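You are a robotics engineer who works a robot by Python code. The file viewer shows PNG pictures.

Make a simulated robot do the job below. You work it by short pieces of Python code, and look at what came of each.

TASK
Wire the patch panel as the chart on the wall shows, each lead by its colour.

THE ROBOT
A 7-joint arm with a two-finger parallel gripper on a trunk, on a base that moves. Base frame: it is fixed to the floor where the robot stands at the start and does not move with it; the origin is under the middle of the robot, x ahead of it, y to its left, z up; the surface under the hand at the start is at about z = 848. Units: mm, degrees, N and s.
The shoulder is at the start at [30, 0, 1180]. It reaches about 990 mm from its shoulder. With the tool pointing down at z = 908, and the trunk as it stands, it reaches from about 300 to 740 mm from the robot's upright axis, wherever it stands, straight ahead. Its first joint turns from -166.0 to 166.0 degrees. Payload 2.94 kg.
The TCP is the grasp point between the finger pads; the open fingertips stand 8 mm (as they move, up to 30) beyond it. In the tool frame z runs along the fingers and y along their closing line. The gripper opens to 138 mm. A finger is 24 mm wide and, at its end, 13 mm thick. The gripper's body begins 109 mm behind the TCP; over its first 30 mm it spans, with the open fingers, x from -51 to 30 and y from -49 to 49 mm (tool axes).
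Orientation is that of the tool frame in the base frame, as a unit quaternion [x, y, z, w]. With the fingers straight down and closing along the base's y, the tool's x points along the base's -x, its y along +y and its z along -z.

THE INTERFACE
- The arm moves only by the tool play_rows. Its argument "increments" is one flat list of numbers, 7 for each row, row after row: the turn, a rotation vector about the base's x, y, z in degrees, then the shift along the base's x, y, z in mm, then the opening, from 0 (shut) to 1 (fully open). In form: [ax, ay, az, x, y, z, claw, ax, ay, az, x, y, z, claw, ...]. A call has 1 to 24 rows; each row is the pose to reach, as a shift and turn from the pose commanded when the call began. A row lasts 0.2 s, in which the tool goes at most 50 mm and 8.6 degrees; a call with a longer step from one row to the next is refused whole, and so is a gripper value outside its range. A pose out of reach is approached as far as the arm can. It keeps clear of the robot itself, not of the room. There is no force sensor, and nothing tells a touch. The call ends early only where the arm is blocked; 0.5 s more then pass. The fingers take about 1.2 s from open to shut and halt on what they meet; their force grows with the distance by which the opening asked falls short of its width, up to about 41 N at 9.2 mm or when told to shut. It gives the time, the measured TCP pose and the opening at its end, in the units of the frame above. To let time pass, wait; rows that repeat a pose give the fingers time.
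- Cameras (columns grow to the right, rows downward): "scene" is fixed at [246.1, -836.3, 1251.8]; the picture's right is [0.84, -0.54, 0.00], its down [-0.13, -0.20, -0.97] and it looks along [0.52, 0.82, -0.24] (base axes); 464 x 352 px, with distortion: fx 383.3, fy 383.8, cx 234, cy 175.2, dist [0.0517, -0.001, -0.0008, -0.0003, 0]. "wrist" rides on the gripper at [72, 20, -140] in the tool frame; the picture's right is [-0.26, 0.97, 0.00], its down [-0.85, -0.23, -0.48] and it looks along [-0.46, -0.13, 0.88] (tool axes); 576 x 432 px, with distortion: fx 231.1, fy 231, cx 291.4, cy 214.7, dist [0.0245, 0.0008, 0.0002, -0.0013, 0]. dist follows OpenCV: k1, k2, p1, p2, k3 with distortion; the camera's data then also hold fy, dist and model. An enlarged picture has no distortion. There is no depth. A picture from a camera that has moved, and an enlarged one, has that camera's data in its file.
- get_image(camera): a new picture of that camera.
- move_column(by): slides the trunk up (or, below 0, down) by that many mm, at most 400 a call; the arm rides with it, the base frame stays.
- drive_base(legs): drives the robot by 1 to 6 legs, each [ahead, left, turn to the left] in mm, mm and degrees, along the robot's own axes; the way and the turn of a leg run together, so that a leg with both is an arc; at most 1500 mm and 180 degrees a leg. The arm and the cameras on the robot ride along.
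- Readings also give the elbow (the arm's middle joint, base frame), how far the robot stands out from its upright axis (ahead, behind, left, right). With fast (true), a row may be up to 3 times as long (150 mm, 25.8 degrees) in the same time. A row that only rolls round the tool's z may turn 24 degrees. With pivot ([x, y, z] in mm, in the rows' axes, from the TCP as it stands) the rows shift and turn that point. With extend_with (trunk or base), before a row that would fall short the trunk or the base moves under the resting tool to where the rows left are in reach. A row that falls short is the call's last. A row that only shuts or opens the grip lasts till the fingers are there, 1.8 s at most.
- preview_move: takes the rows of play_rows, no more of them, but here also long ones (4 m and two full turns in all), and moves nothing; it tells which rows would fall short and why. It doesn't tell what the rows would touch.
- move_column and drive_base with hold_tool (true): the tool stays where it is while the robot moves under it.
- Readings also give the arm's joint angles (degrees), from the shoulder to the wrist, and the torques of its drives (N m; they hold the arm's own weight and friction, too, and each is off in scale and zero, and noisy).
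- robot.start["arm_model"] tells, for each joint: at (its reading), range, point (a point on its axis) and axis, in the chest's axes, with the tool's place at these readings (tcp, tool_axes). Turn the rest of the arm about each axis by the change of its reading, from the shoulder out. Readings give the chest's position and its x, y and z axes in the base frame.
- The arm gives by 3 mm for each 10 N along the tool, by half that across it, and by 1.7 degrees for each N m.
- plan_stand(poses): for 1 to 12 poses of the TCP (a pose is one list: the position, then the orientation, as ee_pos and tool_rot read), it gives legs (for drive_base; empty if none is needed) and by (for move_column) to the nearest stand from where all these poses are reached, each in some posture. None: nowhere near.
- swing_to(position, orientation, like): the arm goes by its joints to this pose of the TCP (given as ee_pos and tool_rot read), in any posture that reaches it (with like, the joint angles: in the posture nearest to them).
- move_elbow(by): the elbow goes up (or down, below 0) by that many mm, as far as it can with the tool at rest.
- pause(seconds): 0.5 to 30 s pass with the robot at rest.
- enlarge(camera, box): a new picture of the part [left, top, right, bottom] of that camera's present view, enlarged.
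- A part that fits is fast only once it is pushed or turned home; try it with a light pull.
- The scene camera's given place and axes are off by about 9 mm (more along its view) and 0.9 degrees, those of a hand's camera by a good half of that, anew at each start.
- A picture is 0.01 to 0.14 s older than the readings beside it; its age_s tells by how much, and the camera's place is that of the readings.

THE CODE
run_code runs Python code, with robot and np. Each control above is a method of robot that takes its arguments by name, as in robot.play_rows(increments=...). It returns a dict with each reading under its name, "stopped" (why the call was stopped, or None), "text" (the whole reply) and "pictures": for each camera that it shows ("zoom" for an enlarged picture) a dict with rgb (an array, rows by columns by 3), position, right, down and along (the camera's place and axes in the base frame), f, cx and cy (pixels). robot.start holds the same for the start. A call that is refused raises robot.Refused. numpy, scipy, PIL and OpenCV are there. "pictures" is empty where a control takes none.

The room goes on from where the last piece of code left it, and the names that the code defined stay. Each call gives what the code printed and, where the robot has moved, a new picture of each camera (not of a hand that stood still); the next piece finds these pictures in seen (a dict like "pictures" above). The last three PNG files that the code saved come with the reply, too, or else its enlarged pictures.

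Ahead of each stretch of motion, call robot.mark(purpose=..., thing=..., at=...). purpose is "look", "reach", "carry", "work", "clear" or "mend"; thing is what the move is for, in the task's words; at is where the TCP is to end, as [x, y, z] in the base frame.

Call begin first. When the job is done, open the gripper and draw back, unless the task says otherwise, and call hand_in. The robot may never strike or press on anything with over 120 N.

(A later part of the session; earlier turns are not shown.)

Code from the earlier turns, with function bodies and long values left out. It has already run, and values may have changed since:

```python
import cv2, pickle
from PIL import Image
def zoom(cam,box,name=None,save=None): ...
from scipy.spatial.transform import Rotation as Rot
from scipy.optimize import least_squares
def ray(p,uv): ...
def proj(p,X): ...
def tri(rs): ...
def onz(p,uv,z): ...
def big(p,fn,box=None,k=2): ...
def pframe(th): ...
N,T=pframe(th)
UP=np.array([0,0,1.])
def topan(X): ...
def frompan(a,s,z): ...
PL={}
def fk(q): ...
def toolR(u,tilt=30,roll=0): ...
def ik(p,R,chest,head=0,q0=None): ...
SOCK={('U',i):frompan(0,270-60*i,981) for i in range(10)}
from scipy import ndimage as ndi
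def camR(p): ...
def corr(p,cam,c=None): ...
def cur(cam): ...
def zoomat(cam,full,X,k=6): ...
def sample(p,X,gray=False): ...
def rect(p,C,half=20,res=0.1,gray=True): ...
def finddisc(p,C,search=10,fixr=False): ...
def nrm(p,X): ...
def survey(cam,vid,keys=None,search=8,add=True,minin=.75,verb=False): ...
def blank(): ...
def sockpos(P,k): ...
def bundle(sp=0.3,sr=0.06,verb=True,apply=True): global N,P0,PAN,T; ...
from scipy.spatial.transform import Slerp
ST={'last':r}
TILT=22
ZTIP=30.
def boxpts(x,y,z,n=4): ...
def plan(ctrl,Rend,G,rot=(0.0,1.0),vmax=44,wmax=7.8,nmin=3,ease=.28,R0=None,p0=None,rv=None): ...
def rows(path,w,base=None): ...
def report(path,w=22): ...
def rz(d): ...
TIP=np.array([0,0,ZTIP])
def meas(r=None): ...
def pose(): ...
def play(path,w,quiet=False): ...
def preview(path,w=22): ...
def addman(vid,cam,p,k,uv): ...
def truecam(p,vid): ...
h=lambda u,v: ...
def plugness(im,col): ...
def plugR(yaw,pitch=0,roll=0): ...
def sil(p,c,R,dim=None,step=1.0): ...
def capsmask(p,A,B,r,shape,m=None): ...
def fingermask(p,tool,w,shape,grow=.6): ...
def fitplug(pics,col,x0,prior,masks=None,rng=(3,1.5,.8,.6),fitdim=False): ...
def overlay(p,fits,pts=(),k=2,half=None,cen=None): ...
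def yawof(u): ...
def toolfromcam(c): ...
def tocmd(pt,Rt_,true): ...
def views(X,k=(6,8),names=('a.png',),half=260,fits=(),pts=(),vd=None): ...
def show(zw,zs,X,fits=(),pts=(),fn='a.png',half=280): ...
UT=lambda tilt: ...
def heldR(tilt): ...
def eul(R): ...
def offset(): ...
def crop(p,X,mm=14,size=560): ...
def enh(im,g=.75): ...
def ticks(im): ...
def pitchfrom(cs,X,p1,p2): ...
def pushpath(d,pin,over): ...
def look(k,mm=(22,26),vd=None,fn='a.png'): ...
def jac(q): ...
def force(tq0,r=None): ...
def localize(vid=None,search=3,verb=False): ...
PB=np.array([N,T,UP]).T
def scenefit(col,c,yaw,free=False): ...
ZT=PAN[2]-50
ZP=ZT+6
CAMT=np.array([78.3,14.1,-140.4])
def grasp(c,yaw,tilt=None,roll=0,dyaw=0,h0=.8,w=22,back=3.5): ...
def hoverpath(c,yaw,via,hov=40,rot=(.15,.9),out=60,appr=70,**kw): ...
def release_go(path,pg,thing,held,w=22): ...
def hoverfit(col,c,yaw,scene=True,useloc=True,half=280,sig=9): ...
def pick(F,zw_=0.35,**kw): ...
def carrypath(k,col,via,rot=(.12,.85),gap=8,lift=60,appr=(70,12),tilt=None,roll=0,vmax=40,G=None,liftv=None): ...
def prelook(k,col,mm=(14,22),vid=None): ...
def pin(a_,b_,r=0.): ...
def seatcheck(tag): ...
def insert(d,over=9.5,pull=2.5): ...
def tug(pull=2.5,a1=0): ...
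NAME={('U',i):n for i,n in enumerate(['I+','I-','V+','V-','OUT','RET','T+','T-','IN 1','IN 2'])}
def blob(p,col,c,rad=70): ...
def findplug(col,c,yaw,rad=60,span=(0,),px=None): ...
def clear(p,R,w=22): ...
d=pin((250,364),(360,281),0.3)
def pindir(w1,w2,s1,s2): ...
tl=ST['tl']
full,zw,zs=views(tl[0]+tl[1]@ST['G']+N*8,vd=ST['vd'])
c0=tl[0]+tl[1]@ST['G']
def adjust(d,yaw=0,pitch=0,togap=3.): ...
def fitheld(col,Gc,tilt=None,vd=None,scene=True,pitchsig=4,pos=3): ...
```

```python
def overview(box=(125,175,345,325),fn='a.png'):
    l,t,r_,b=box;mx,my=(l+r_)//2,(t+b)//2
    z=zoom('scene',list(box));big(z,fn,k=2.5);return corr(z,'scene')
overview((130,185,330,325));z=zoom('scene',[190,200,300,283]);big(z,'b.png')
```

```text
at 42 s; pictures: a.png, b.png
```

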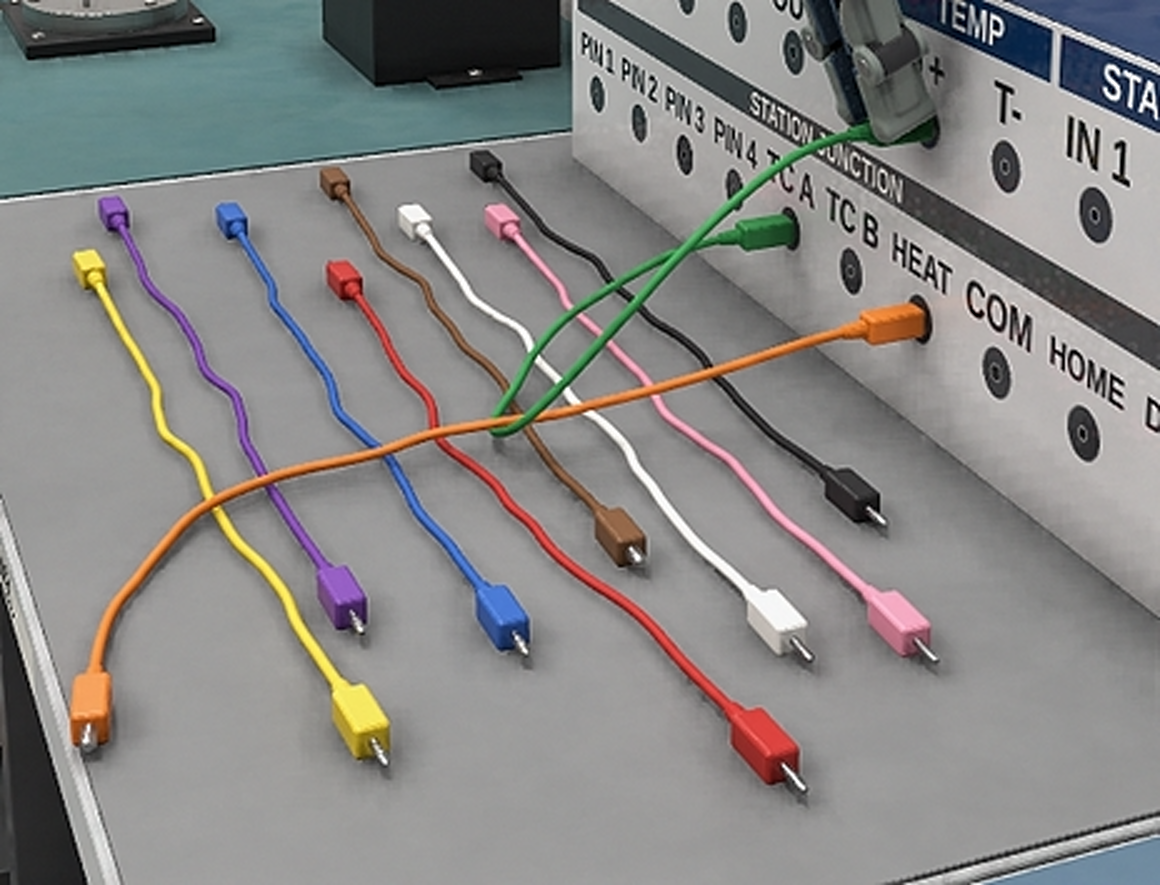

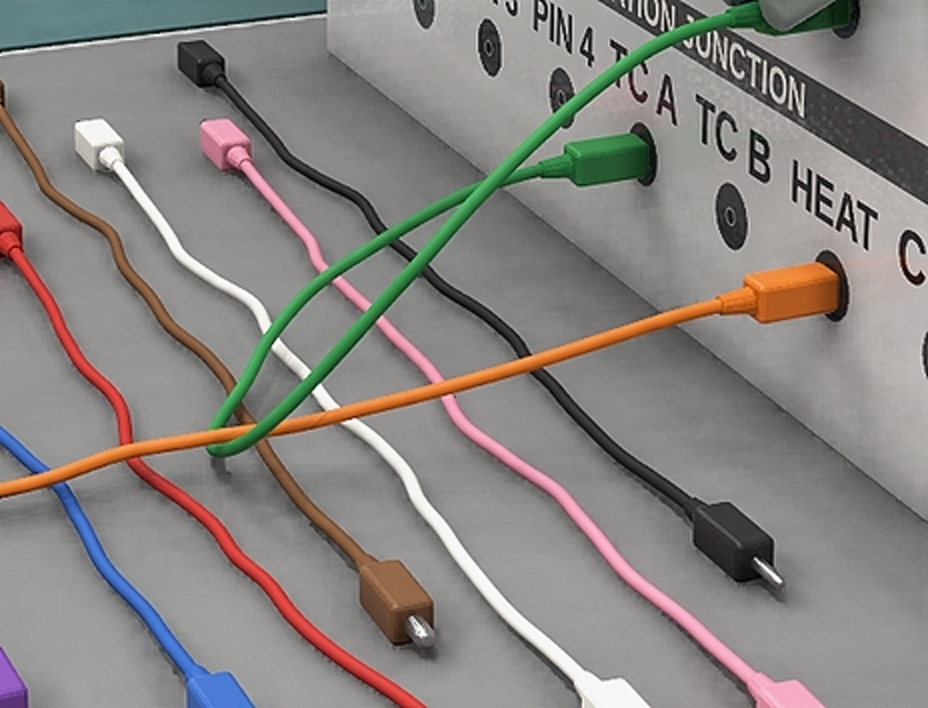

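```python
z=zoom('scene',[202,240,238,267]);big(z,'a.png')
z=zoom('wrist',[215,0,335,90]);big(z,'b.png',k=1.2)
F,zs=findplug('orange',PL[('orange','R')],yawof(-T),span=(0,-20,-40));Image.fromarray(overlay(zs,[F],k=1.5)).save('c.png')
```

```text
orange [-358.57 -174.9   855.56] yaw to N -102.2 0.54 [(37, 76)]
at 42 s; pictures: a.png, b.png, c.png
```

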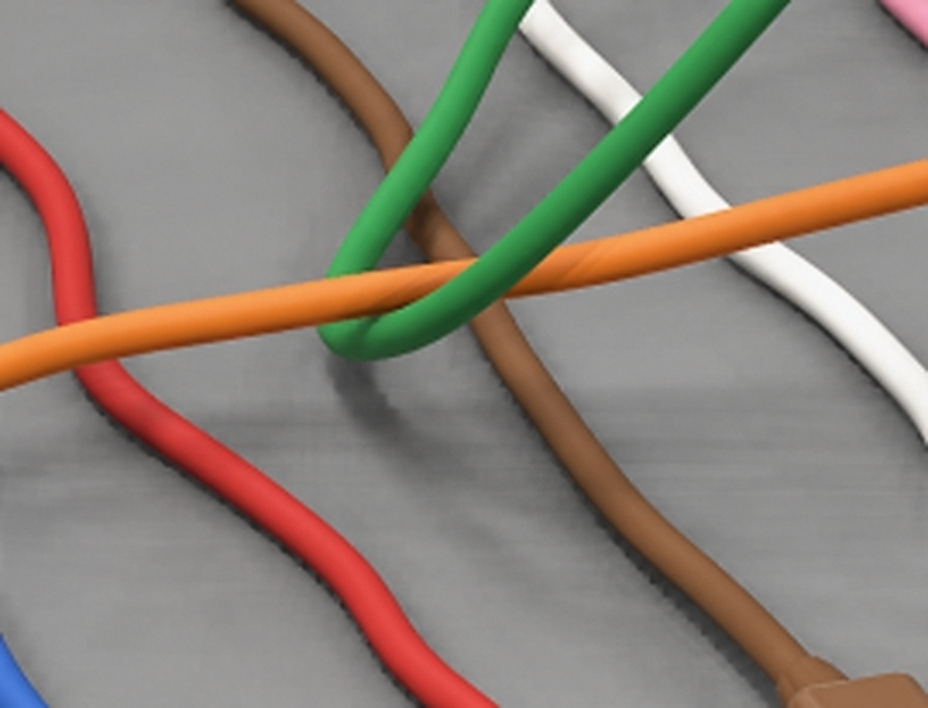

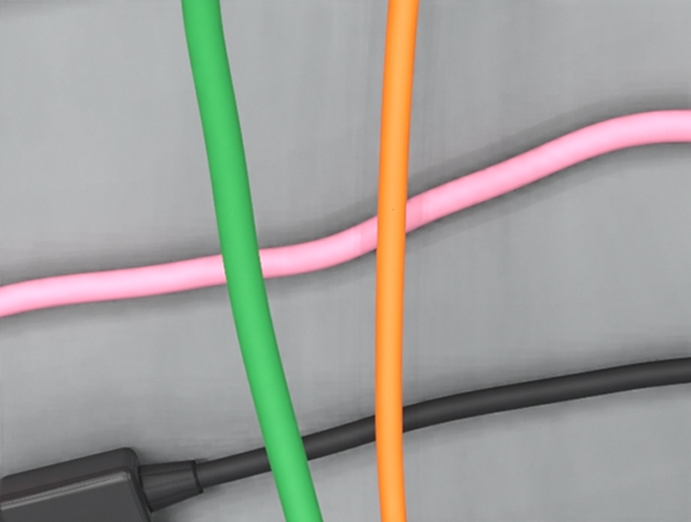

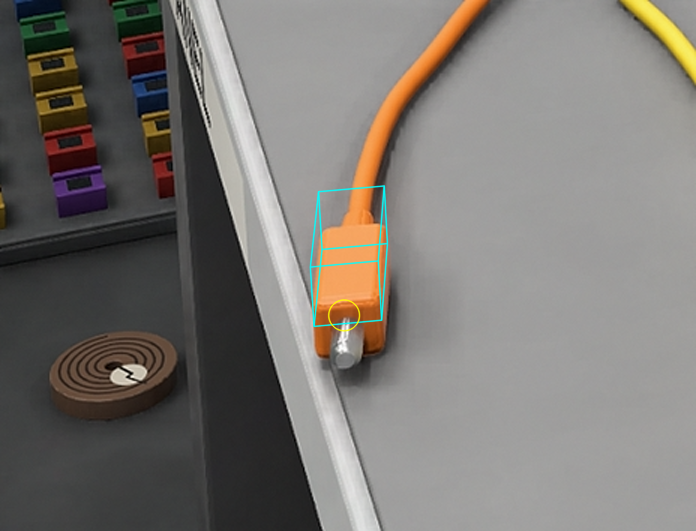

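```python
c=onz(zs,(352/1.5,291/1.5),ZP);F=fitplug([zs],'orange',np.r_[c,yawof(N)-105,0,0],[9,9,.05,40,.1,.1]);print(topan(F['c']),F['x'][3]-yawof(N),F['rms'],F['n'])
Image.fromarray(overlay(zs,[F],k=1.5)).save('c.png')
c=F['c'].copy();yaw=F['x'][3];KW=dict(w=22)
path,pg=hoverpath(c,yaw,[(-200,-130,ZT+200)],rot=(.12,.9),**KW);preview(path)
print(ik(*path[-1],np.array([154.5,14,1060]),q0=ST['last']['joint angles']))
```

```text
[-360.33 -186.68  855.56] -102.09647849016466 0.5979106881887003 [(53, 76)]
18 rows; clearance (panel,table): {'body': [96.0, 160.0], 'wrist': [162.0, 220.0], 'cam': [159.0, 156.0], 'fing': [10.0, 37.0]}
[[-23.0, -89.0, 996.0], [-46.0, -93.0, 1019.0], [-81.0, -100.0, 1033.0], [-109.0, -106.0, 1036.0], [-132.0, -111.0, 1036.0], [-153.0, -115.0, 1034.0], [-173.0, -119.0, 1030.0], [-192.0, -122.0, 1026.0], [-210.0, -126.0, 1021.0], [-228.0, -128.0, 1015.0], [-246.0, -131.0, 1007.0], [-265.0, -134.0, 999.0], [-283.0, -137.0, 989.0], [-302.0, -141.0, 976.0], [-323.0, -146.0, 958.0], [-344.0, -155.0, 930.0], [-355.0, -165.0, 901.0], [-356.0, -169.0, 891.0]]
every row is in reach
(array([-51.52,  59.66, -97.16, 131.7 ,  48.05,  57.44,  39.6 ]), np.float64(0.0036691274557634664))
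at 42 s; pictures: scene, wrist, c.png
```

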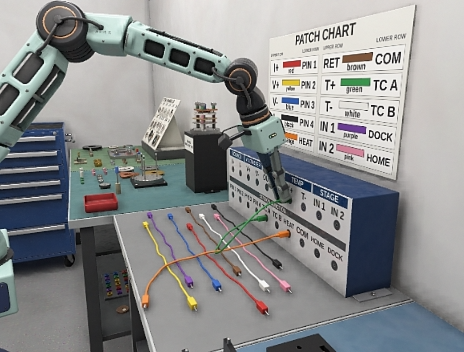

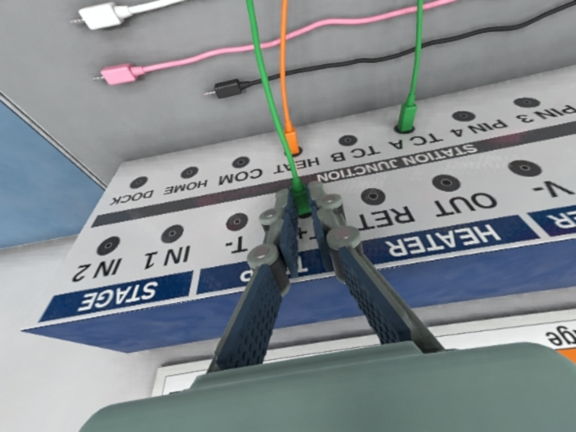

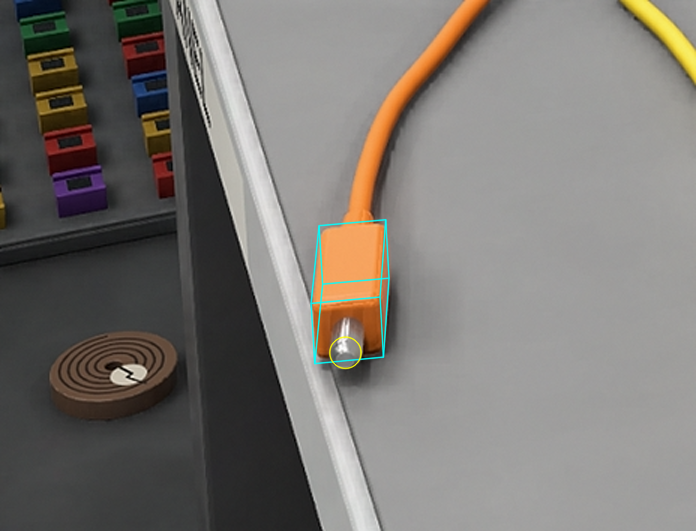

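```python
r=release_go(path,pg,'orange lead','green lead',w=22);print(r['elbow'])
F=hoverfit('orange',c,yaw)
```

```text
t 47.0 err [-1.15 -1.43 -0.15] [-0.2  -0.16  0.25] w 22.0 q [-42.5, 16.8, -67.7, 132.1, -10.3, 40.7, 95.5] chest z 1060.5
[290.8, 68.9, 1398.6]
no sockets
orange wrist [-357.29 -185.35  855.56] yaw -103.1 [(68, 76)] 0.33 free z -0.2
  both [-357.45 -185.91  854.98] [(68, 76), (3, 76)] 0.34
  tool-cmd [ 0.58 -3.   -1.1 ] [-0.41 -0.05  0.27]
at 47 s; pictures: scene, wrist, a.png
```

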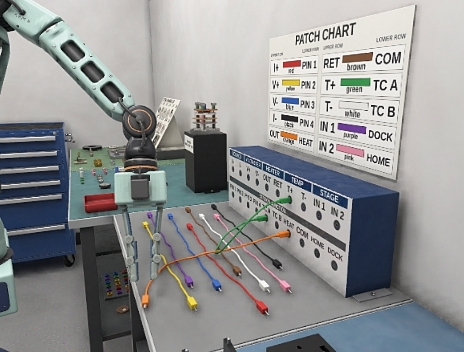

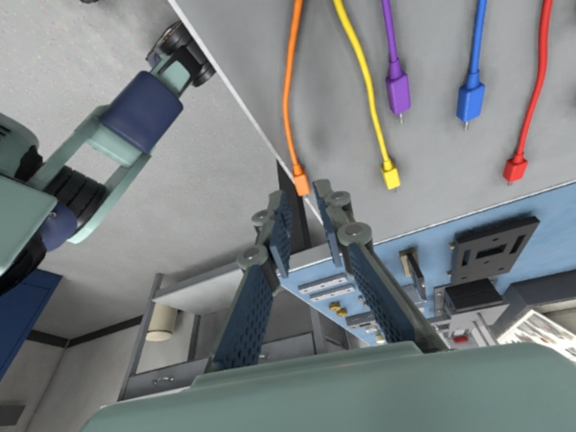

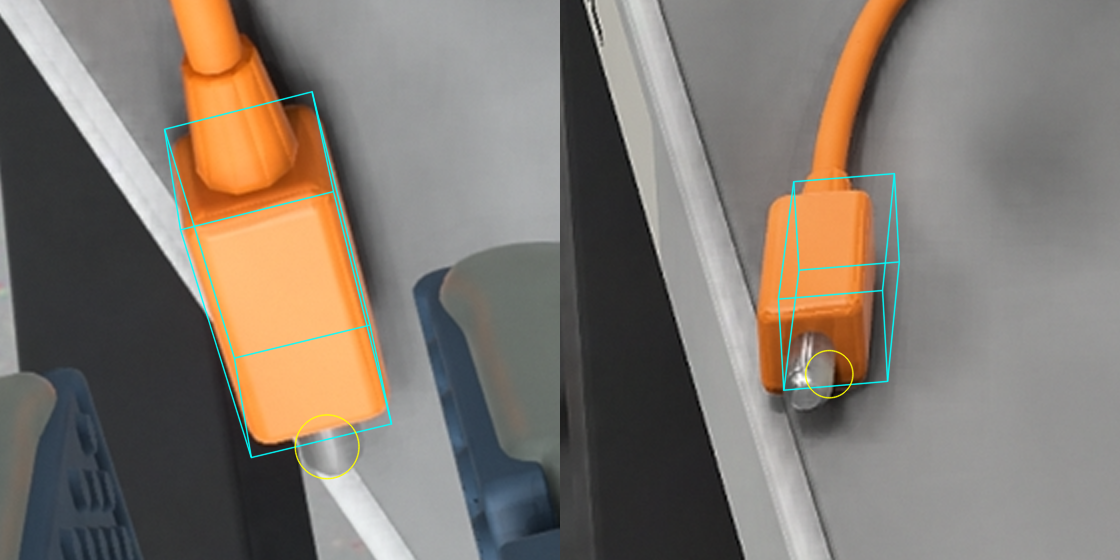

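```python
OFF=np.array([-.6,-1.4,.8])
pick(F,zw_=.25,w=22)
path=carrypath(('U',4),'orange',[(-290,-90,ZT+130),(-190,15,ZT+165)],appr=(70,8),rot=(.1,.85))
robot.mark(purpose='carry',thing='orange lead to OUT',at=path[-1][0].tolist())
if 11<ST['last']['width']<14.5:
    r=play(path,0);prelook(('U',4),'orange',vid='w8')
```

```text
4 rows; clearance (panel,table): {'body': [285.0, 123.0], 'wrist': [285.0, 184.0], 'cam': [287.0, 120.0], 'fing': [308.0, 0.0]}
dz 1.42 G [-1.77  0.   29.96]
t 48.8 err [-1.63 -1.84 -0.31] [-0.05  0.01  0.21] w 11.9 q [-31.8, 22.9, -60.1, 132.9, -3.5, 34.3, 89.9] chest z 1060.5
19 rows; clearance (panel,table): {'body': [88.0, 132.0], 'wrist': [159.0, 193.0], 'cam': [163.0, 129.0], 'fing': [21.0, 9.0]}
[[-358.0, -180.0, 15.0], [-352.0, -167.0, 40.0], [-338.0, -147.0, 69.0], [-323.0, -129.0, 89.0], [-309.0, -112.0, 103.0], [-295.0, -97.0, 114.0], [-282.0, -83.0, 124.0], [-269.0, -68.0, 132.0], [-255.0, -54.0, 138.0], [-241.0, -41.0, 144.0], [-225.0, -27.0, 149.0], [-209.0, -14.0, 152.0], [-190.0, -2.0, 153.0], [-168.0, 10.0, 153.0], [-141.0, 19.0, 150.0], [-106.0, 27.0, 145.0], [-68.0, 31.0, 139.0], [-40.0, 31.0, 135.0], [-30.0, 32.0, 134.0]]
t 53.1 err [-0.52  0.02 -0.87] [-0.1   0.02 -0.19] w 11.9 q [-25.0, 31.3, -43.7, 88.5, 28.8, 47.9, -16.0] chest z 1060.2
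localized with 15 d [-0.18  0.59  1.24  0.05 -0.01  0.02] rms 0.53
held orange G [-2.12  0.46 30.  ] rot [ 0.02  0.43 -0.04] [(17, 76), (7, 76)] 0.22
apex by body fit [-9.54  0.69 -2.07] px [[297. 274.]] [[304. 300.]]
tool-cmd [-1.61 -1.03 -1.37] [-0.05 -0.1  -0.03]
at 53 s; pictures: scene, wrist, a.png
```

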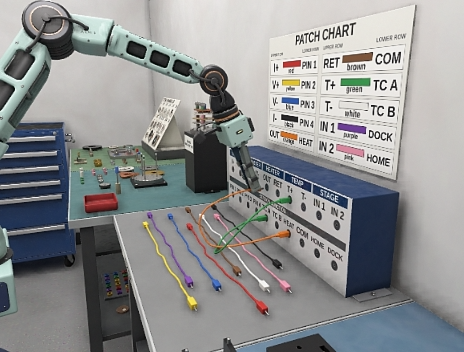

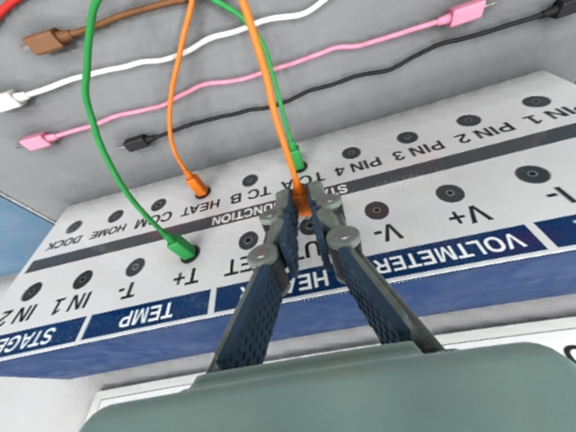

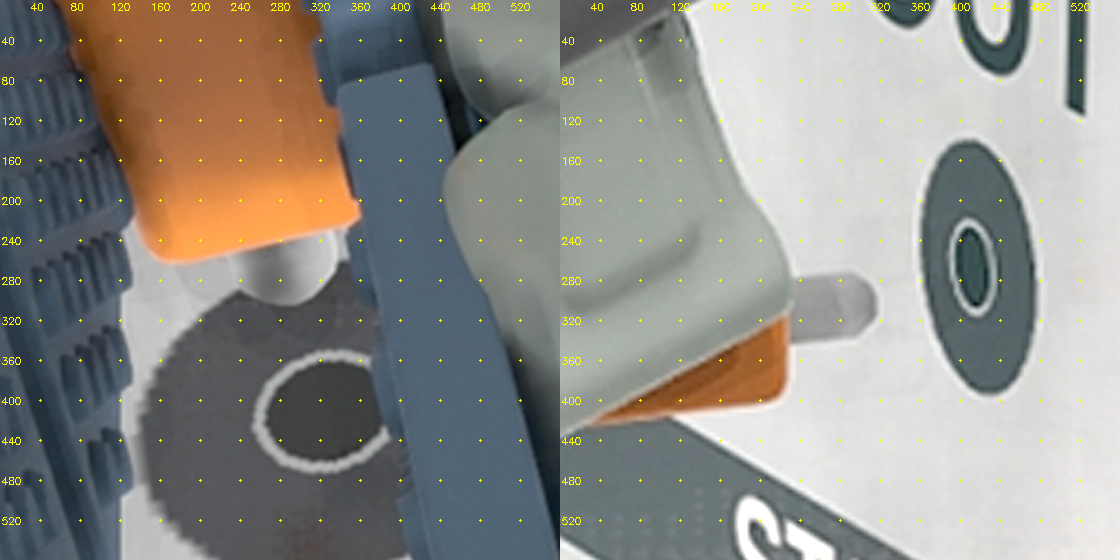

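```python
d=pin((284,251),(284,305),2.7)
if np.abs(d[1:]).max()<3: insert(d)
```

```text
apex-socket [-8.71  0.41 -2.21] miss 0.01 in tool [-23.29   0.19  38.52]
t 54.6 err [-10.03   1.58  -1.28] [ 0.23  1.39 -0.03] w 11.9 q [-21.5, 35.3, -42.4, 81.1, 29.6, 53.0, -15.4] chest z 1059.0
localized with 15 d [ 0.17 -0.25  0.56  0.05  0.03  0.06] rms 0.51
held orange G [-2.43  0.47 30.19] rot [ 0.08  0.08 -0.01] [(17, 76), (7, 76)] 0.19
pressed face by apex [0.23 0.09 0.02] face by body [0.26 0.39 0.18] force [10.88 -0.45  5.71]
t 55.3 err [ 1.58 -2.12 -2.08] [-0.01  0.01 -0.05] w 11.9 q [-22.6, 33.7, -42.6, 83.9, 29.4, 50.1, -15.6] chest z 1060.1
localized with 15 d [-0.6  -0.39  1.29  0.09  0.25 -0.06] rms 0.62
held orange G [-2.39  0.48 30.17] rot [ 0.04  0.11 -0.01] [(19, 76), (8, 76)] 0.32
pulled face by apex [0.22 0.07 0.15] face by body [0.21 0.38 0.12] force [-3.17 -0.47  5.39]
HOLDS
at 55 s; pictures: scene, wrist, a.png
```

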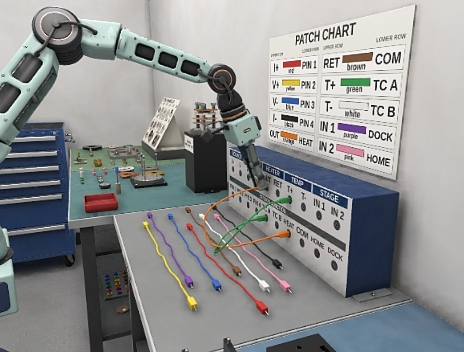

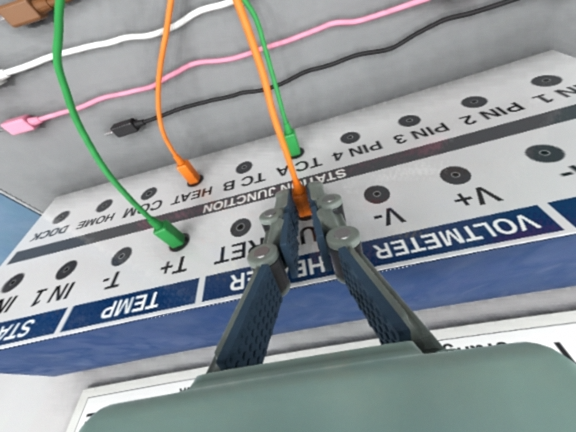

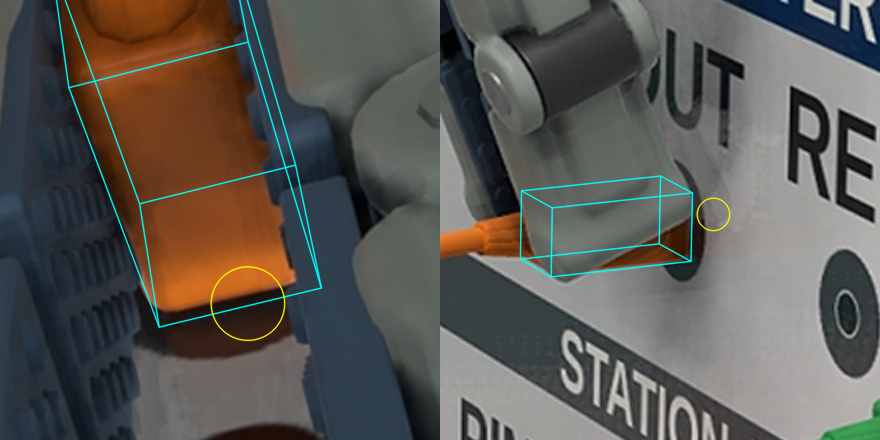

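```python
overview((130,175,330,325));z=zoom('scene',[180,180,305,275]);big(z,'b.png')
LAY={}
for k in PL:
    if k[0] in('green','orange'): continue
    F,zs=findplug(k[0],PL[k],yawof(T if k[1]=='L' else -T),rad=25);LAY[k]=F
print([topan(onz(corr(z,'scene'),h(*uv),ZT+3)).round() for uv in[(250,530),(270,500)]])
```

```text
yellow [-281.4  -226.27  855.56] yaw to N -88.3 0.34 [(64, 76)]
purple [-265.65 -146.82  855.56] yaw to N -89.6 0.2 [(62, 76)]
blue [-217.34 -180.1   855.56] yaw to N -91.4 0.47 [(56, 76)]
red [-167.54 -287.16  855.56] yaw to N -88.2 0.2 [(64, 76)]
brown [-156.48 -141.9   855.56] yaw to N -91.6 0.25 [(61, 76)]
white [-129.64 -219.82  855.56] yaw to N -91.1 0.42 [(54, 76)]
pink [ -91.07 -237.11  855.56] yaw to N -91.1 0.35 [(65, 76)]
black [ -59.81 -144.92  855.56] yaw to N -89.3 0.66 [(63, 76)]
yellow [-293.77  216.    855.56] yaw to N 91.8 0.25 [(67, 76)]
purple [-267.98  295.25  855.56] yaw to N 90.4 0.15 [(65, 76)]
blue [-212.03  260.49  855.56] yaw to N 89.2 0.27 [(58, 76)]
red [-180.32  153.99  855.56] yaw to N 90.6 0.14 [(67, 76)]
brown [-144.87  299.91  855.56] yaw to N 88.3 0.22 [(66, 76)]
white [-122.67  221.61  855.56] yaw to N 89.3 0.37 [(59, 76)]
pink [-79.99 205.14 855.56] yaw to N 88.9 0.42 [(66, 76)]
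black [-56.66 282.42 855.56] yaw to N 95.7 0.55 [(30, 76)]
[array([-168.,  -21.,  853.]), array([-154.,   -1.,  853.])]
at 55 s; pictures: a.png, b.png
```

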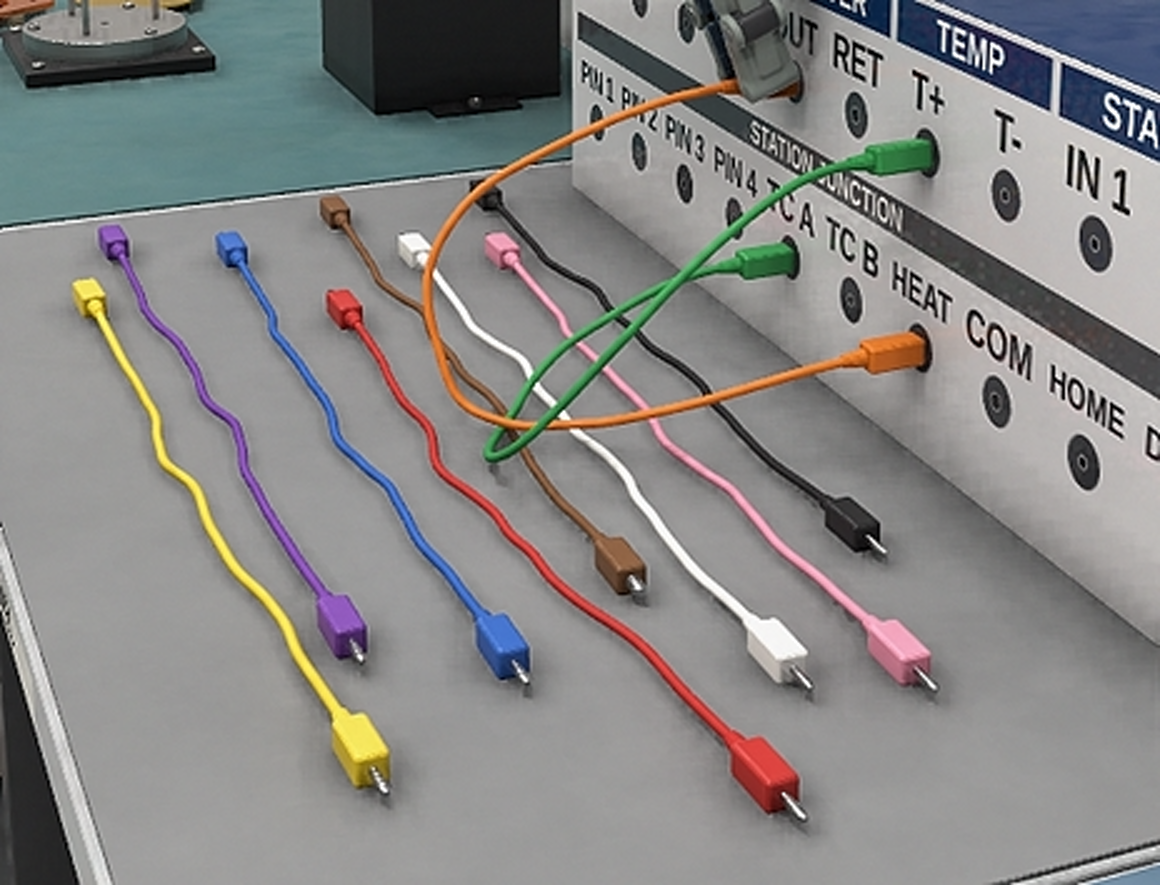

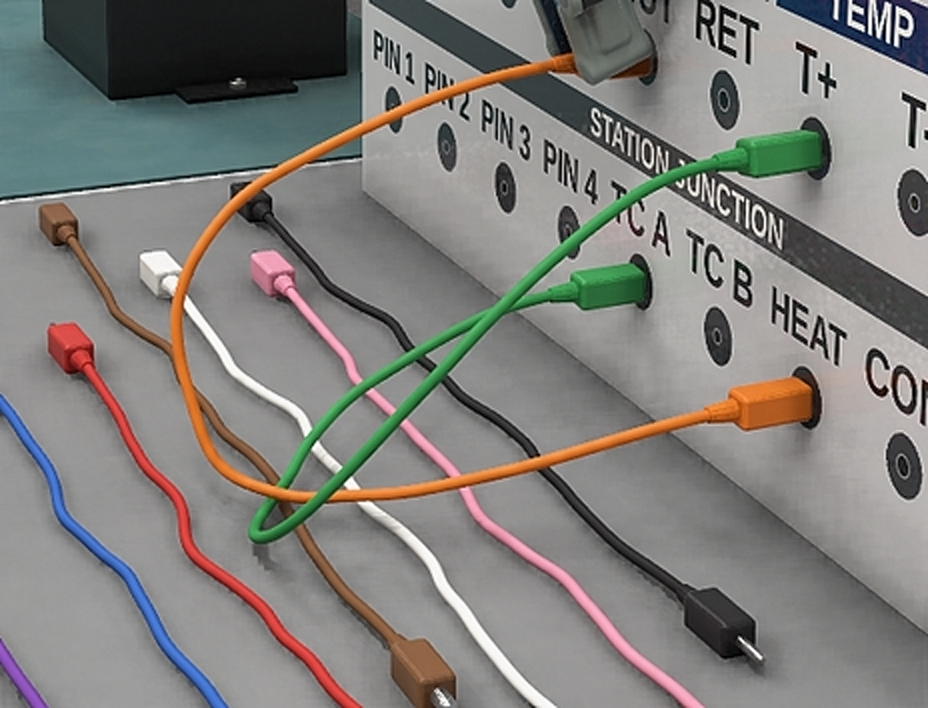

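```python
import matplotlib
HAVE_MPL=True
```

```text
Traceback (most recent call last):
  File "code56", line 1, in <module>
    import matplotlib
ModuleNotFoundError: No module named 'matplotlib'
at 55 s; pictures: none, as the robot has not moved
```

```python
from scipy.interpolate import CubicSpline
WIRE={'red':(0,0),'yellow':(2,1),'blue':(3,2),'black':(1,3),'orange':(4,6),'brown':(5,7),'green':(6,4),'white':(7,5),'purple':(8,9),'pink':(9,8)}
def curvepics():
    full=cur('wrist');vd=localize();ps=[corr(zoom('scene',[150,150,350,305]),'scene'),truecam(zoom('wrist',[0,0,576,432]),vd)]
    return ps
def fitloop(col,ps,init,n=25,L=400.):
    A=SOCK[('L',WIRE[col][1])]-N*36;B=SOCK[('U',WIRE[col][0])]-N*36
    C=np.array([A,A-N*20]+[frompan(a,s,z+ZT) for a,s,z in init]+[B-N*20,B]);t=np.r_[0,np.cumsum(np.linalg.norm(np.diff(C,axis=0),axis=1))]
    X0=CubicSpline(t,C)(np.linspace(0,t[-1],n));DT=[ndi.distance_transform_edt(plugness(p['rgb'],col)<.55) for p in ps]
    def f(x,fs):
        X=np.r_[[A],x.reshape(-1,3),[B]];Xf=CubicSpline(np.arange(n),X)(np.linspace(0,n-1,3*n));o=[]
        for p,dt in zip(ps,DT):
            uv=proj(p,Xf);ok=(uv[:,0]>0)&(uv[:,1]>0)&(uv[:,0]<dt.shape[1]-1)&(uv[:,1]<dt.shape[0]-1)&((Xf-p['position'])@p['along']>10)
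            d=ndi.map_coordinates(dt,[uv[:,1],uv[:,0]],order=1,mode='nearest')*ok;o.append(fs*np.log1p(d/fs))
        Xe=np.r_[[A+N*L/(n-1)],X,[B+N*L/(n-1)]]
        o+=[(np.linalg.norm(np.diff(X,axis=0),axis=1)-L/(n-1))*1.0,np.diff(Xe,2,axis=0).ravel()*.5]
        return np.concatenate(o)
    x=X0[1:-1].ravel()
    for fs in(30,5): x=least_squares(f,x,args=(fs,),max_nfev=40).x
    return np.r_[[A],x.reshape(-1,3),[B]]
LOOPS={}
ps=curvepics()
LOOPS['green']=fitloop('green',ps,[(-120,10,30),(-175,-50,8),(-160,-100,40),(-110,-105,105)])
LOOPS['orange']=fitloop('orange',ps,[(-120,-70,35),(-180,-30,35),(-185,15,80),(-120,30,125)])
ims=[]
for p in ps:
    im=p['rgb'].copy()
    for X in LOOPS.values():
        for uv in proj(p,X): cv2.circle(im,tuple(np.clip(uv,-999,999).astype(int)),2,(255,0,255),-1)
    ims.append(cv2.resize(im,(576,435)))
Image.fromarray(np.concatenate(ims,1)).save('a.png')
for k,X in LOOPS.items(): print(k,[(topan(x)-[0,0,ZT]).round().astype(int).tolist() for x in X])
```

```text
localized with 15 d [-0.6  -0.39  1.29  0.09  0.25 -0.06] rms 0.62
green [[-36, 30, 50], [-52, 30, 47], [-68, 31, 43], [-84, 30, 37], [-99, 29, 30], [-114, 27, 23], [-128, 21, 16], [-140, 12, 9], [-151, 1, 4], [-161, -12, 3], [-167, -27, 5], [-170, -42, 10], [-170, -56, 18], [-167, -68, 29], [-161, -78, 40], [-154, -86, 53], [-145, -91, 65], [-134, -94, 78], [-123, -96, 90], [-110, -96, 101], [-97, -96, 111], [-83, -94, 120], [-68, -93, 127], [-52, -91, 132], [-36, -90, 135]]
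orange [[-36, -90, 50], [-53, -88, 47], [-68, -83, 43], [-83, -76, 37], [-96, -67, 31], [-108, -57, 24], [-120, -47, 19], [-133, -36, 15], [-146, -26, 13], [-159, -16, 14], [-170, -5, 19], [-177, 5, 29], [-180, 14, 42], [-180, 22, 56], [-176, 27, 71], [-168, 30, 84], [-157, 31, 96], [-144, 31, 106], [-130, 30, 113], [-115, 29, 119], [-100, 29, 125], [-84, 29, 129], [-68, 29, 132], [-52, 30, 134], [-36, 30, 135]]
at 55 s; pictures: a.png
```

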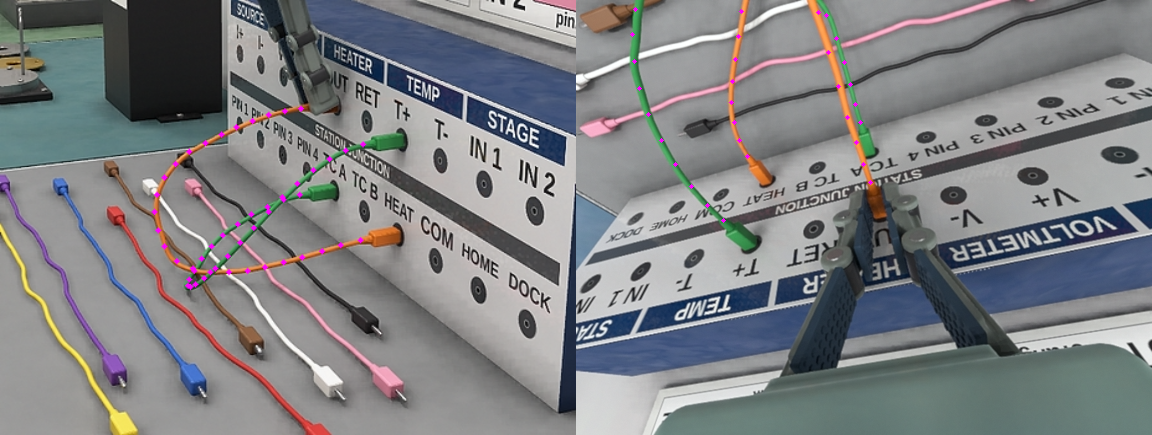

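```python
def gboxes(w):
    return {'tip':((-12,12),(-w/2-13,w/2+13),(-2,ZTIP)),'fing':((-15,15),(-w/2-24,w/2+24),(-110,0)),'body':((-31,31),(-48,48),(-180,-110)),'plate':((-52,-30),(-32,32),(-160,-110)),'cam':((62,102),(-4,32),(-172,-134)),'arm':((30,62),(0,26),(-165,-148))}
def loopclear(path,w=22,skip=()):
    out={}
    for col,X in LOOPS.items():
        if col in skip: continue
        Xf=CubicSpline(np.arange(len(X)),X)(np.linspace(0,len(X)-1,100));best=(1e9,)
        for i,(p,R) in enumerate(path):
            L=(Xf-p)@R
            for nme,b in gboxes(w).items():
                b=np.array(b,float);q=np.abs(L-b.mean(1))-(b[:,1]-b[:,0])/2;d=np.linalg.norm(np.maximum(q,0),axis=1)+np.minimum(q.max(1),0)-2
                if d.min()<best[0]: best=(round(float(d.min())),i,nme)
        out[col]=best
    print('loops',out)
F=LAY[('brown','R')];c=F['c'].copy();yaw=F['x'][3];KW=dict(w=20)
path,pg=hoverpath(c,yaw,[(-150,-20,ZT+205),(-175,-125,ZT+150)],rot=(.12,.8),appr=40,**KW);loopclear(path[2:],20);loopclear([grasp(c,yaw)],20);preview(path)
```

```text
17 rows; clearance (panel,table): {'body': [95.0, 160.0], 'wrist': [110.0, 220.0], 'cam': [119.0, 155.0], 'fing': [10.0, 37.0]}
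[[-21.0, 31.0, 995.0], [-40.0, 26.0, 1019.0], [-64.0, 17.0, 1035.0], [-82.0, 7.0, 1041.0], [-98.0, -3.0, 1043.0], [-112.0, -13.0, 1043.0], [-125.0, -23.0, 1042.0], [-136.0, -35.0, 1040.0], [-145.0, -47.0, 1036.0], [-153.0, -60.0, 1030.0], [-160.0, -74.0, 1022.0], [-164.0, -88.0, 1012.0], [-166.0, -101.0, 996.0], [-164.0, -110.0, 971.0], [-159.0, -114.0, 932.0], [-156.0, -120.0, 901.0], [-156.0, -124.0, 891.0]]
loops {'green': (-7, 14, 'fing'), 'orange': (34, 14, 'cam')}
loops {'green': (-5, 0, 'fing'), 'orange': (12, 0, 'cam')}
every row is in reach
at 55 s; pictures: scene, wrist
```

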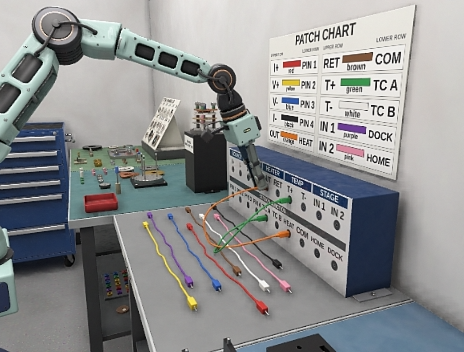

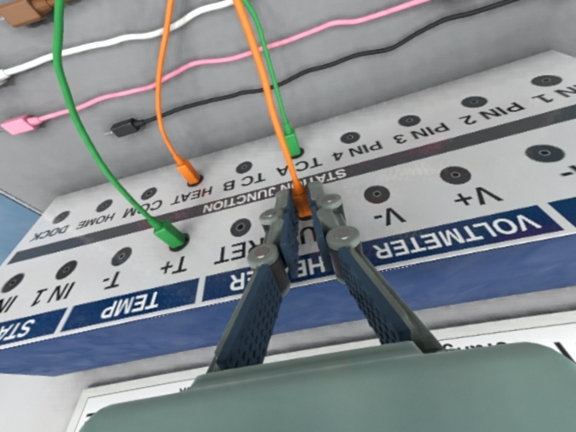

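```python
def hoverpath(c,yaw,via,hov=40,rot=(.15,.9),out=60,appr=70,vert=False,**kw):
    pg,Rg=grasp(c,yaw,**kw);dv=UP if vert else -Rg[:,2];ST['vert']=vert;H=pg+Rg@TIP+dv*hov-OFF
    pc,Rc=pose();t0=pc+Rc@TIP
    path=plan([t0-Rc[:,2]*out]+[frompan(*v) for v in via]+[H+dv*appr,H],Rg,TIP,rot=rot)
    report(path,22);print([(topan(p+R@TIP)-[0,0,ZT]).round(0).tolist() for p,R in path]);loopclear(path[2:],kw.get('w',22));loopclear([(pg,Rg)],kw.get('w',22));return path,pg
def pick(F,zw_=0.25,close=True,**kw):
    tl=F['tool'];pc,Rc=pose();tip=tl[0]+tl[1]@TIP;zc=(pc+Rc@TIP)[2]+OFF[2]
    dz=(zc-tip[2])*(1-zw_)
    cam=tl[0]+tl[1]@CAMT;d=F['c']-cam;c=cam+UP*dz+d*(d[2]-dz)/d[2]
    true=(tl[0]+UP*dz,tl[1]);pg,Rg=grasp(c,F['x'][3],**kw)
    pcg,Rcg=tocmd(pg,Rg,true);tip=pcg+Rcg@TIP;dv=UP if ST.get('vert') else -Rcg[:,2]
    path=plan([tip+dv*20,tip],Rcg,TIP,vmax=22,rot=(0,.6));report(path,ST['w'])
    ST['G']=Rg.T@(c-pg);print('dz',round(dz,2),'G',ST['G'])
    w=kw.get('w',ST['w']);w=w if abs(w-ST['w'])>=3 else ST['w']
    return play(path+[path[-1]],[w]*len(path)+[0]) if close else play(path,w)
OFF=np.array([-.6,-1.4,.5])
path,pg=hoverpath(c,yaw,[(-150,-20,ZT+205),(-175,-145,ZT+160)],rot=(.12,.8),appr=45,vert=True,hov=36,**KW)
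r=release_go(path,pg,'brown lead','orange lead',w=20)
F=hoverfit('brown',c,yaw)
```

```text
17 rows; clearance (panel,table): {'body': [95.0, 159.0], 'wrist': [110.0, 219.0], 'cam': [119.0, 155.0], 'fing': [10.0, 36.0]}
[[-21.0, 31.0, 145.0], [-40.0, 26.0, 170.0], [-66.0, 15.0, 186.0], [-86.0, 4.0, 193.0], [-103.0, -7.0, 195.0], [-117.0, -19.0, 195.0], [-129.0, -31.0, 194.0], [-140.0, -45.0, 191.0], [-149.0, -59.0, 188.0], [-156.0, -74.0, 183.0], [-161.0, -90.0, 176.0], [-165.0, -106.0, 165.0], [-166.0, -122.0, 150.0], [-164.0, -134.0, 124.0], [-159.0, -139.0, 83.0], [-156.0, -139.0, 51.0], [-156.0, -139.0, 41.0]]
loops {'green': (4, 14, 'fing'), 'orange': (35, 14, 'cam')}
loops {'green': (-5, 0, 'fing'), 'orange': (12, 0, 'cam')}
t 59.9 err [-0.47 -1.72  0.63] [0.04 0.04 0.02] w 19.6 q [-31.0, 49.3, -65.7, 96.6, 27.1, 55.9, 64.0] chest z 1060.9
localized with 3 d [-0.83  0.36 -0.74  0.01 -0.03 -0.09] rms 0.26
brown wrist [-156.75 -141.95  855.56] yaw -92.2 [(60, 76)] 0.6 free z -5.3
  both [-156.68 -142.03  855.57] [(60, 76), (61, 76)] 0.53
  tool-cmd [-1.32 -2.52  0.51] [ 0.05  0.02 -0.01]
at 60 s; pictures: scene, wrist, a.png
```

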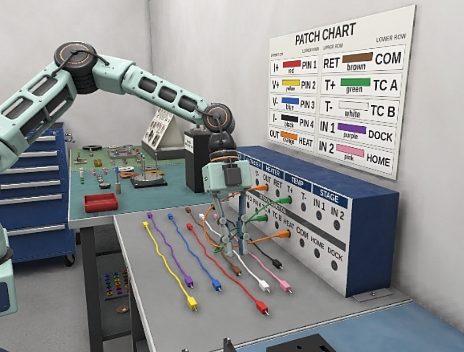

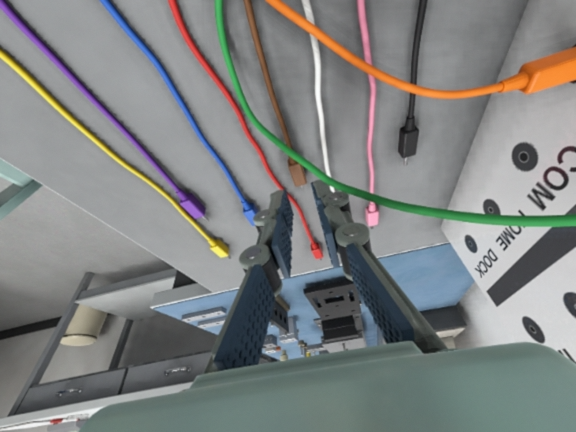

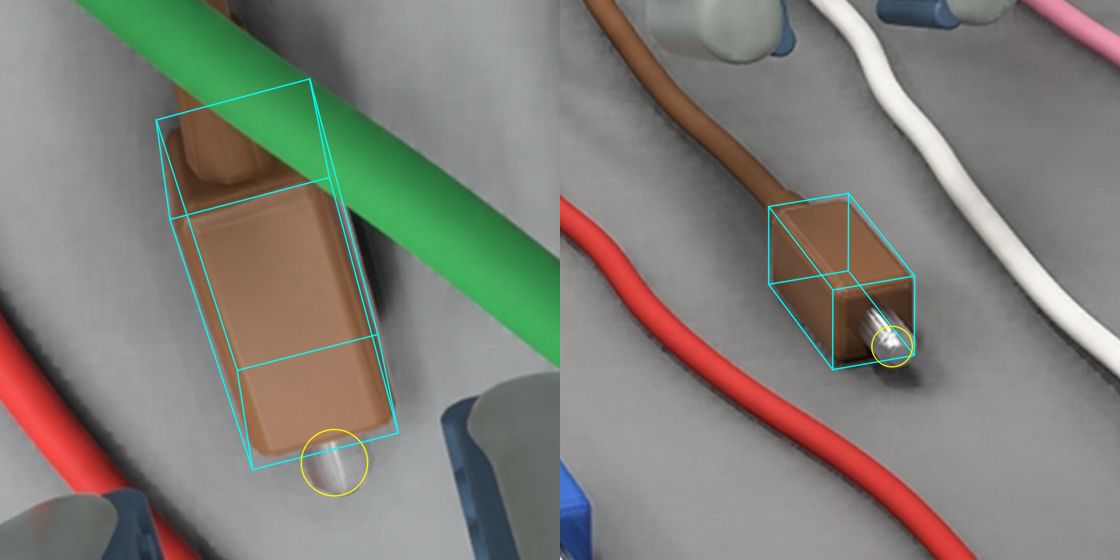

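```python
pick(F,zw_=.7,w=20)
OFFI=np.array([-.6,-1.4,.3])
path=carrypath(('L',7),'brown',[(-135,-155,ZT+62)],appr=(55,5),rot=(.12,.85),liftv=(0,-8,45));loopclear(path,12)
robot.mark(purpose='carry',thing='brown lead to COM',at=path[-1][0].tolist())
if 11<ST['last']['width']<14.5:
    r=play(path,0);prelook(('L',7),'brown',vid='w9')
```

```text
4 rows; clearance (panel,table): {'body': [104.0, 123.0], 'wrist': [107.0, 183.0], 'cam': [117.0, 119.0], 'fing': [119.0, 0.0]}
dz -0.0 G [-1.77  0.   29.96]
t 61.6 err [-1.05 -1.63  1.15] [0.25 0.11 0.17] w 12.0 q [-30.3, 52.4, -63.9, 97.9, 30.2, 52.9, 63.8] chest z 1060.1
15 rows; clearance (panel,table): {'body': [36.0, 133.0], 'wrist': [91.0, 193.0], 'cam': [117.0, 128.0], 'fing': [21.0, 10.0]}
[[-156.0, -141.0, 15.0], [-154.0, -145.0, 33.0], [-150.0, -147.0, 45.0], [-144.0, -150.0, 53.0], [-136.0, -151.0, 56.0], [-127.0, -151.0, 57.0], [-119.0, -151.0, 57.0], [-111.0, -151.0, 57.0], [-103.0, -151.0, 57.0], [-94.0, -150.0, 56.0], [-85.0, -150.0, 55.0], [-74.0, -149.0, 54.0], [-62.0, -149.0, 53.0], [-40.0, -149.0, 51.0], [-30.0, -149.0, 50.0]]
loops {'green': (-2, 0, 'fing'), 'orange': (15, 0, 'cam')}
t 65.1 err [-0.9  -0.47 -0.27] [-0.24 -0.33 -0.21] w 12.0 q [9.2, 35.0, -22.9, 90.1, 30.7, 38.9, -37.0] chest z 1060.8
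localized with 6 d [-0.33 -0.08  0.25  0.08  0.08 -0.08] rms 0.33
held brown G [-0.9   0.61 30.76] rot [ 0.05 -0.42 -0.05] [(25, 76), (5, 76)] 0.26
apex by body fit [-8.93 -0.46  0.58] px [[285. 328.]] [[317. 269.]]
tool-cmd [-0.71 -2.48  2.01] [-0.11 -0.26 -0.02]
at 65 s; pictures: scene, wrist, a.png
```

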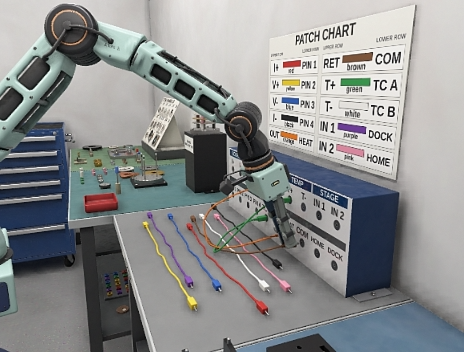

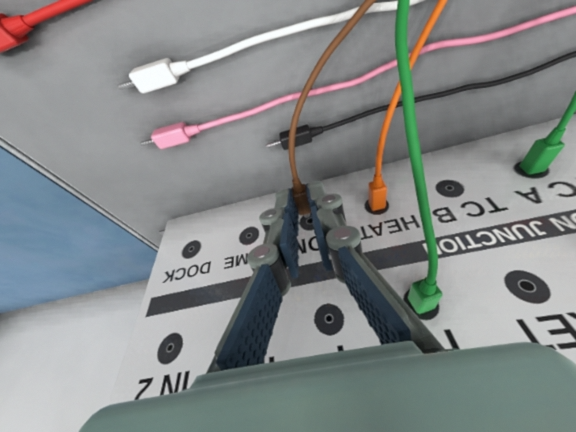

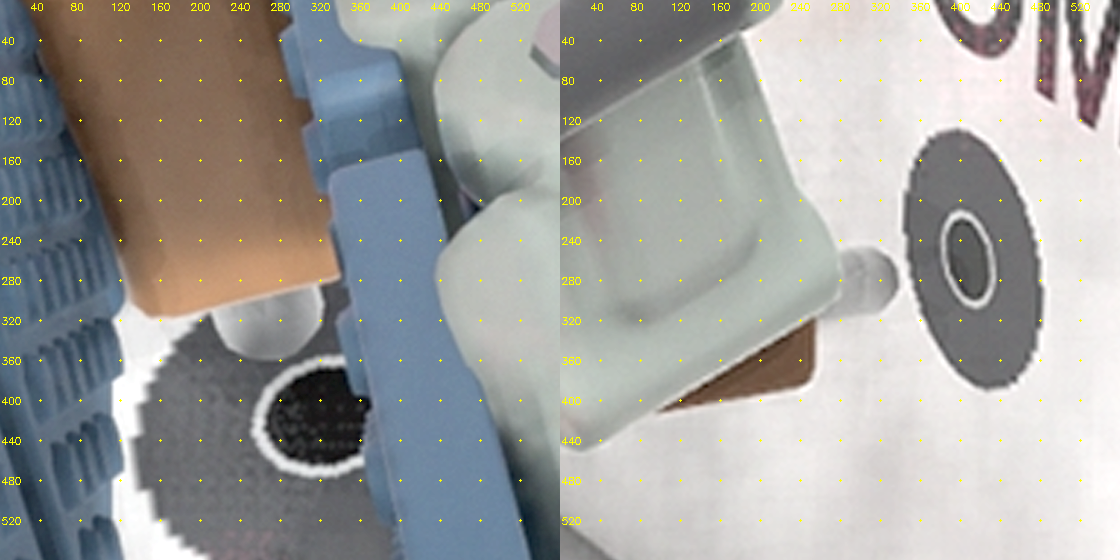

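```python
d=pin((267,305),(303,279),2.7)
if np.abs(d[1:]).max()<3: insert(d)
overview((130,175,330,325),'b.png')
```

```text
apex-socket [-7.85 -0.99  0.22] miss 0.03 in tool [-22.1    0.1   39.89]
t 66.6 err [-10.01  -0.64   1.76] [ 0.16  0.7  -0.03] w 12.0 q [9.3, 38.6, -23.2, 84.0, 29.9, 42.5, -34.6] chest z 1060.0
localized with 6 d [ 0.17 -0.36  0.6   0.1  -0.06 -0.1 ] rms 0.29
held brown G [-1.11  0.64 30.61] rot [ 0.09  0.06 -0.06] [(27, 76), (4, 76)] 0.18
pressed face by apex [-0.08  0.05 -0.22] face by body [-0.51  0.61  0.65] force [11.23 -0.56 -0.3 ]
t 67.4 err [ 1.31 -2.55  1.36] [-0.12 -0.23 -0.19] w 12.0 q [9.3, 37.3, -22.8, 86.1, 30.3, 40.4, -35.3] chest z 1059.5
localized with 6 d [-0.28 -0.69 -0.1   0.07 -0.05 -0.  ] rms 0.3
held brown G [-1.06  0.62 30.63] rot [ 0.07 -0.06 -0.06] [(27, 76), (5, 76)] 0.24
pulled face by apex [-0.11  0.04 -0.09] face by body [-0.59  0.61  0.52] force [-3.59  0.42  0.62]
HOLDS
at 67 s; pictures: scene, wrist, a.png, b.png
```

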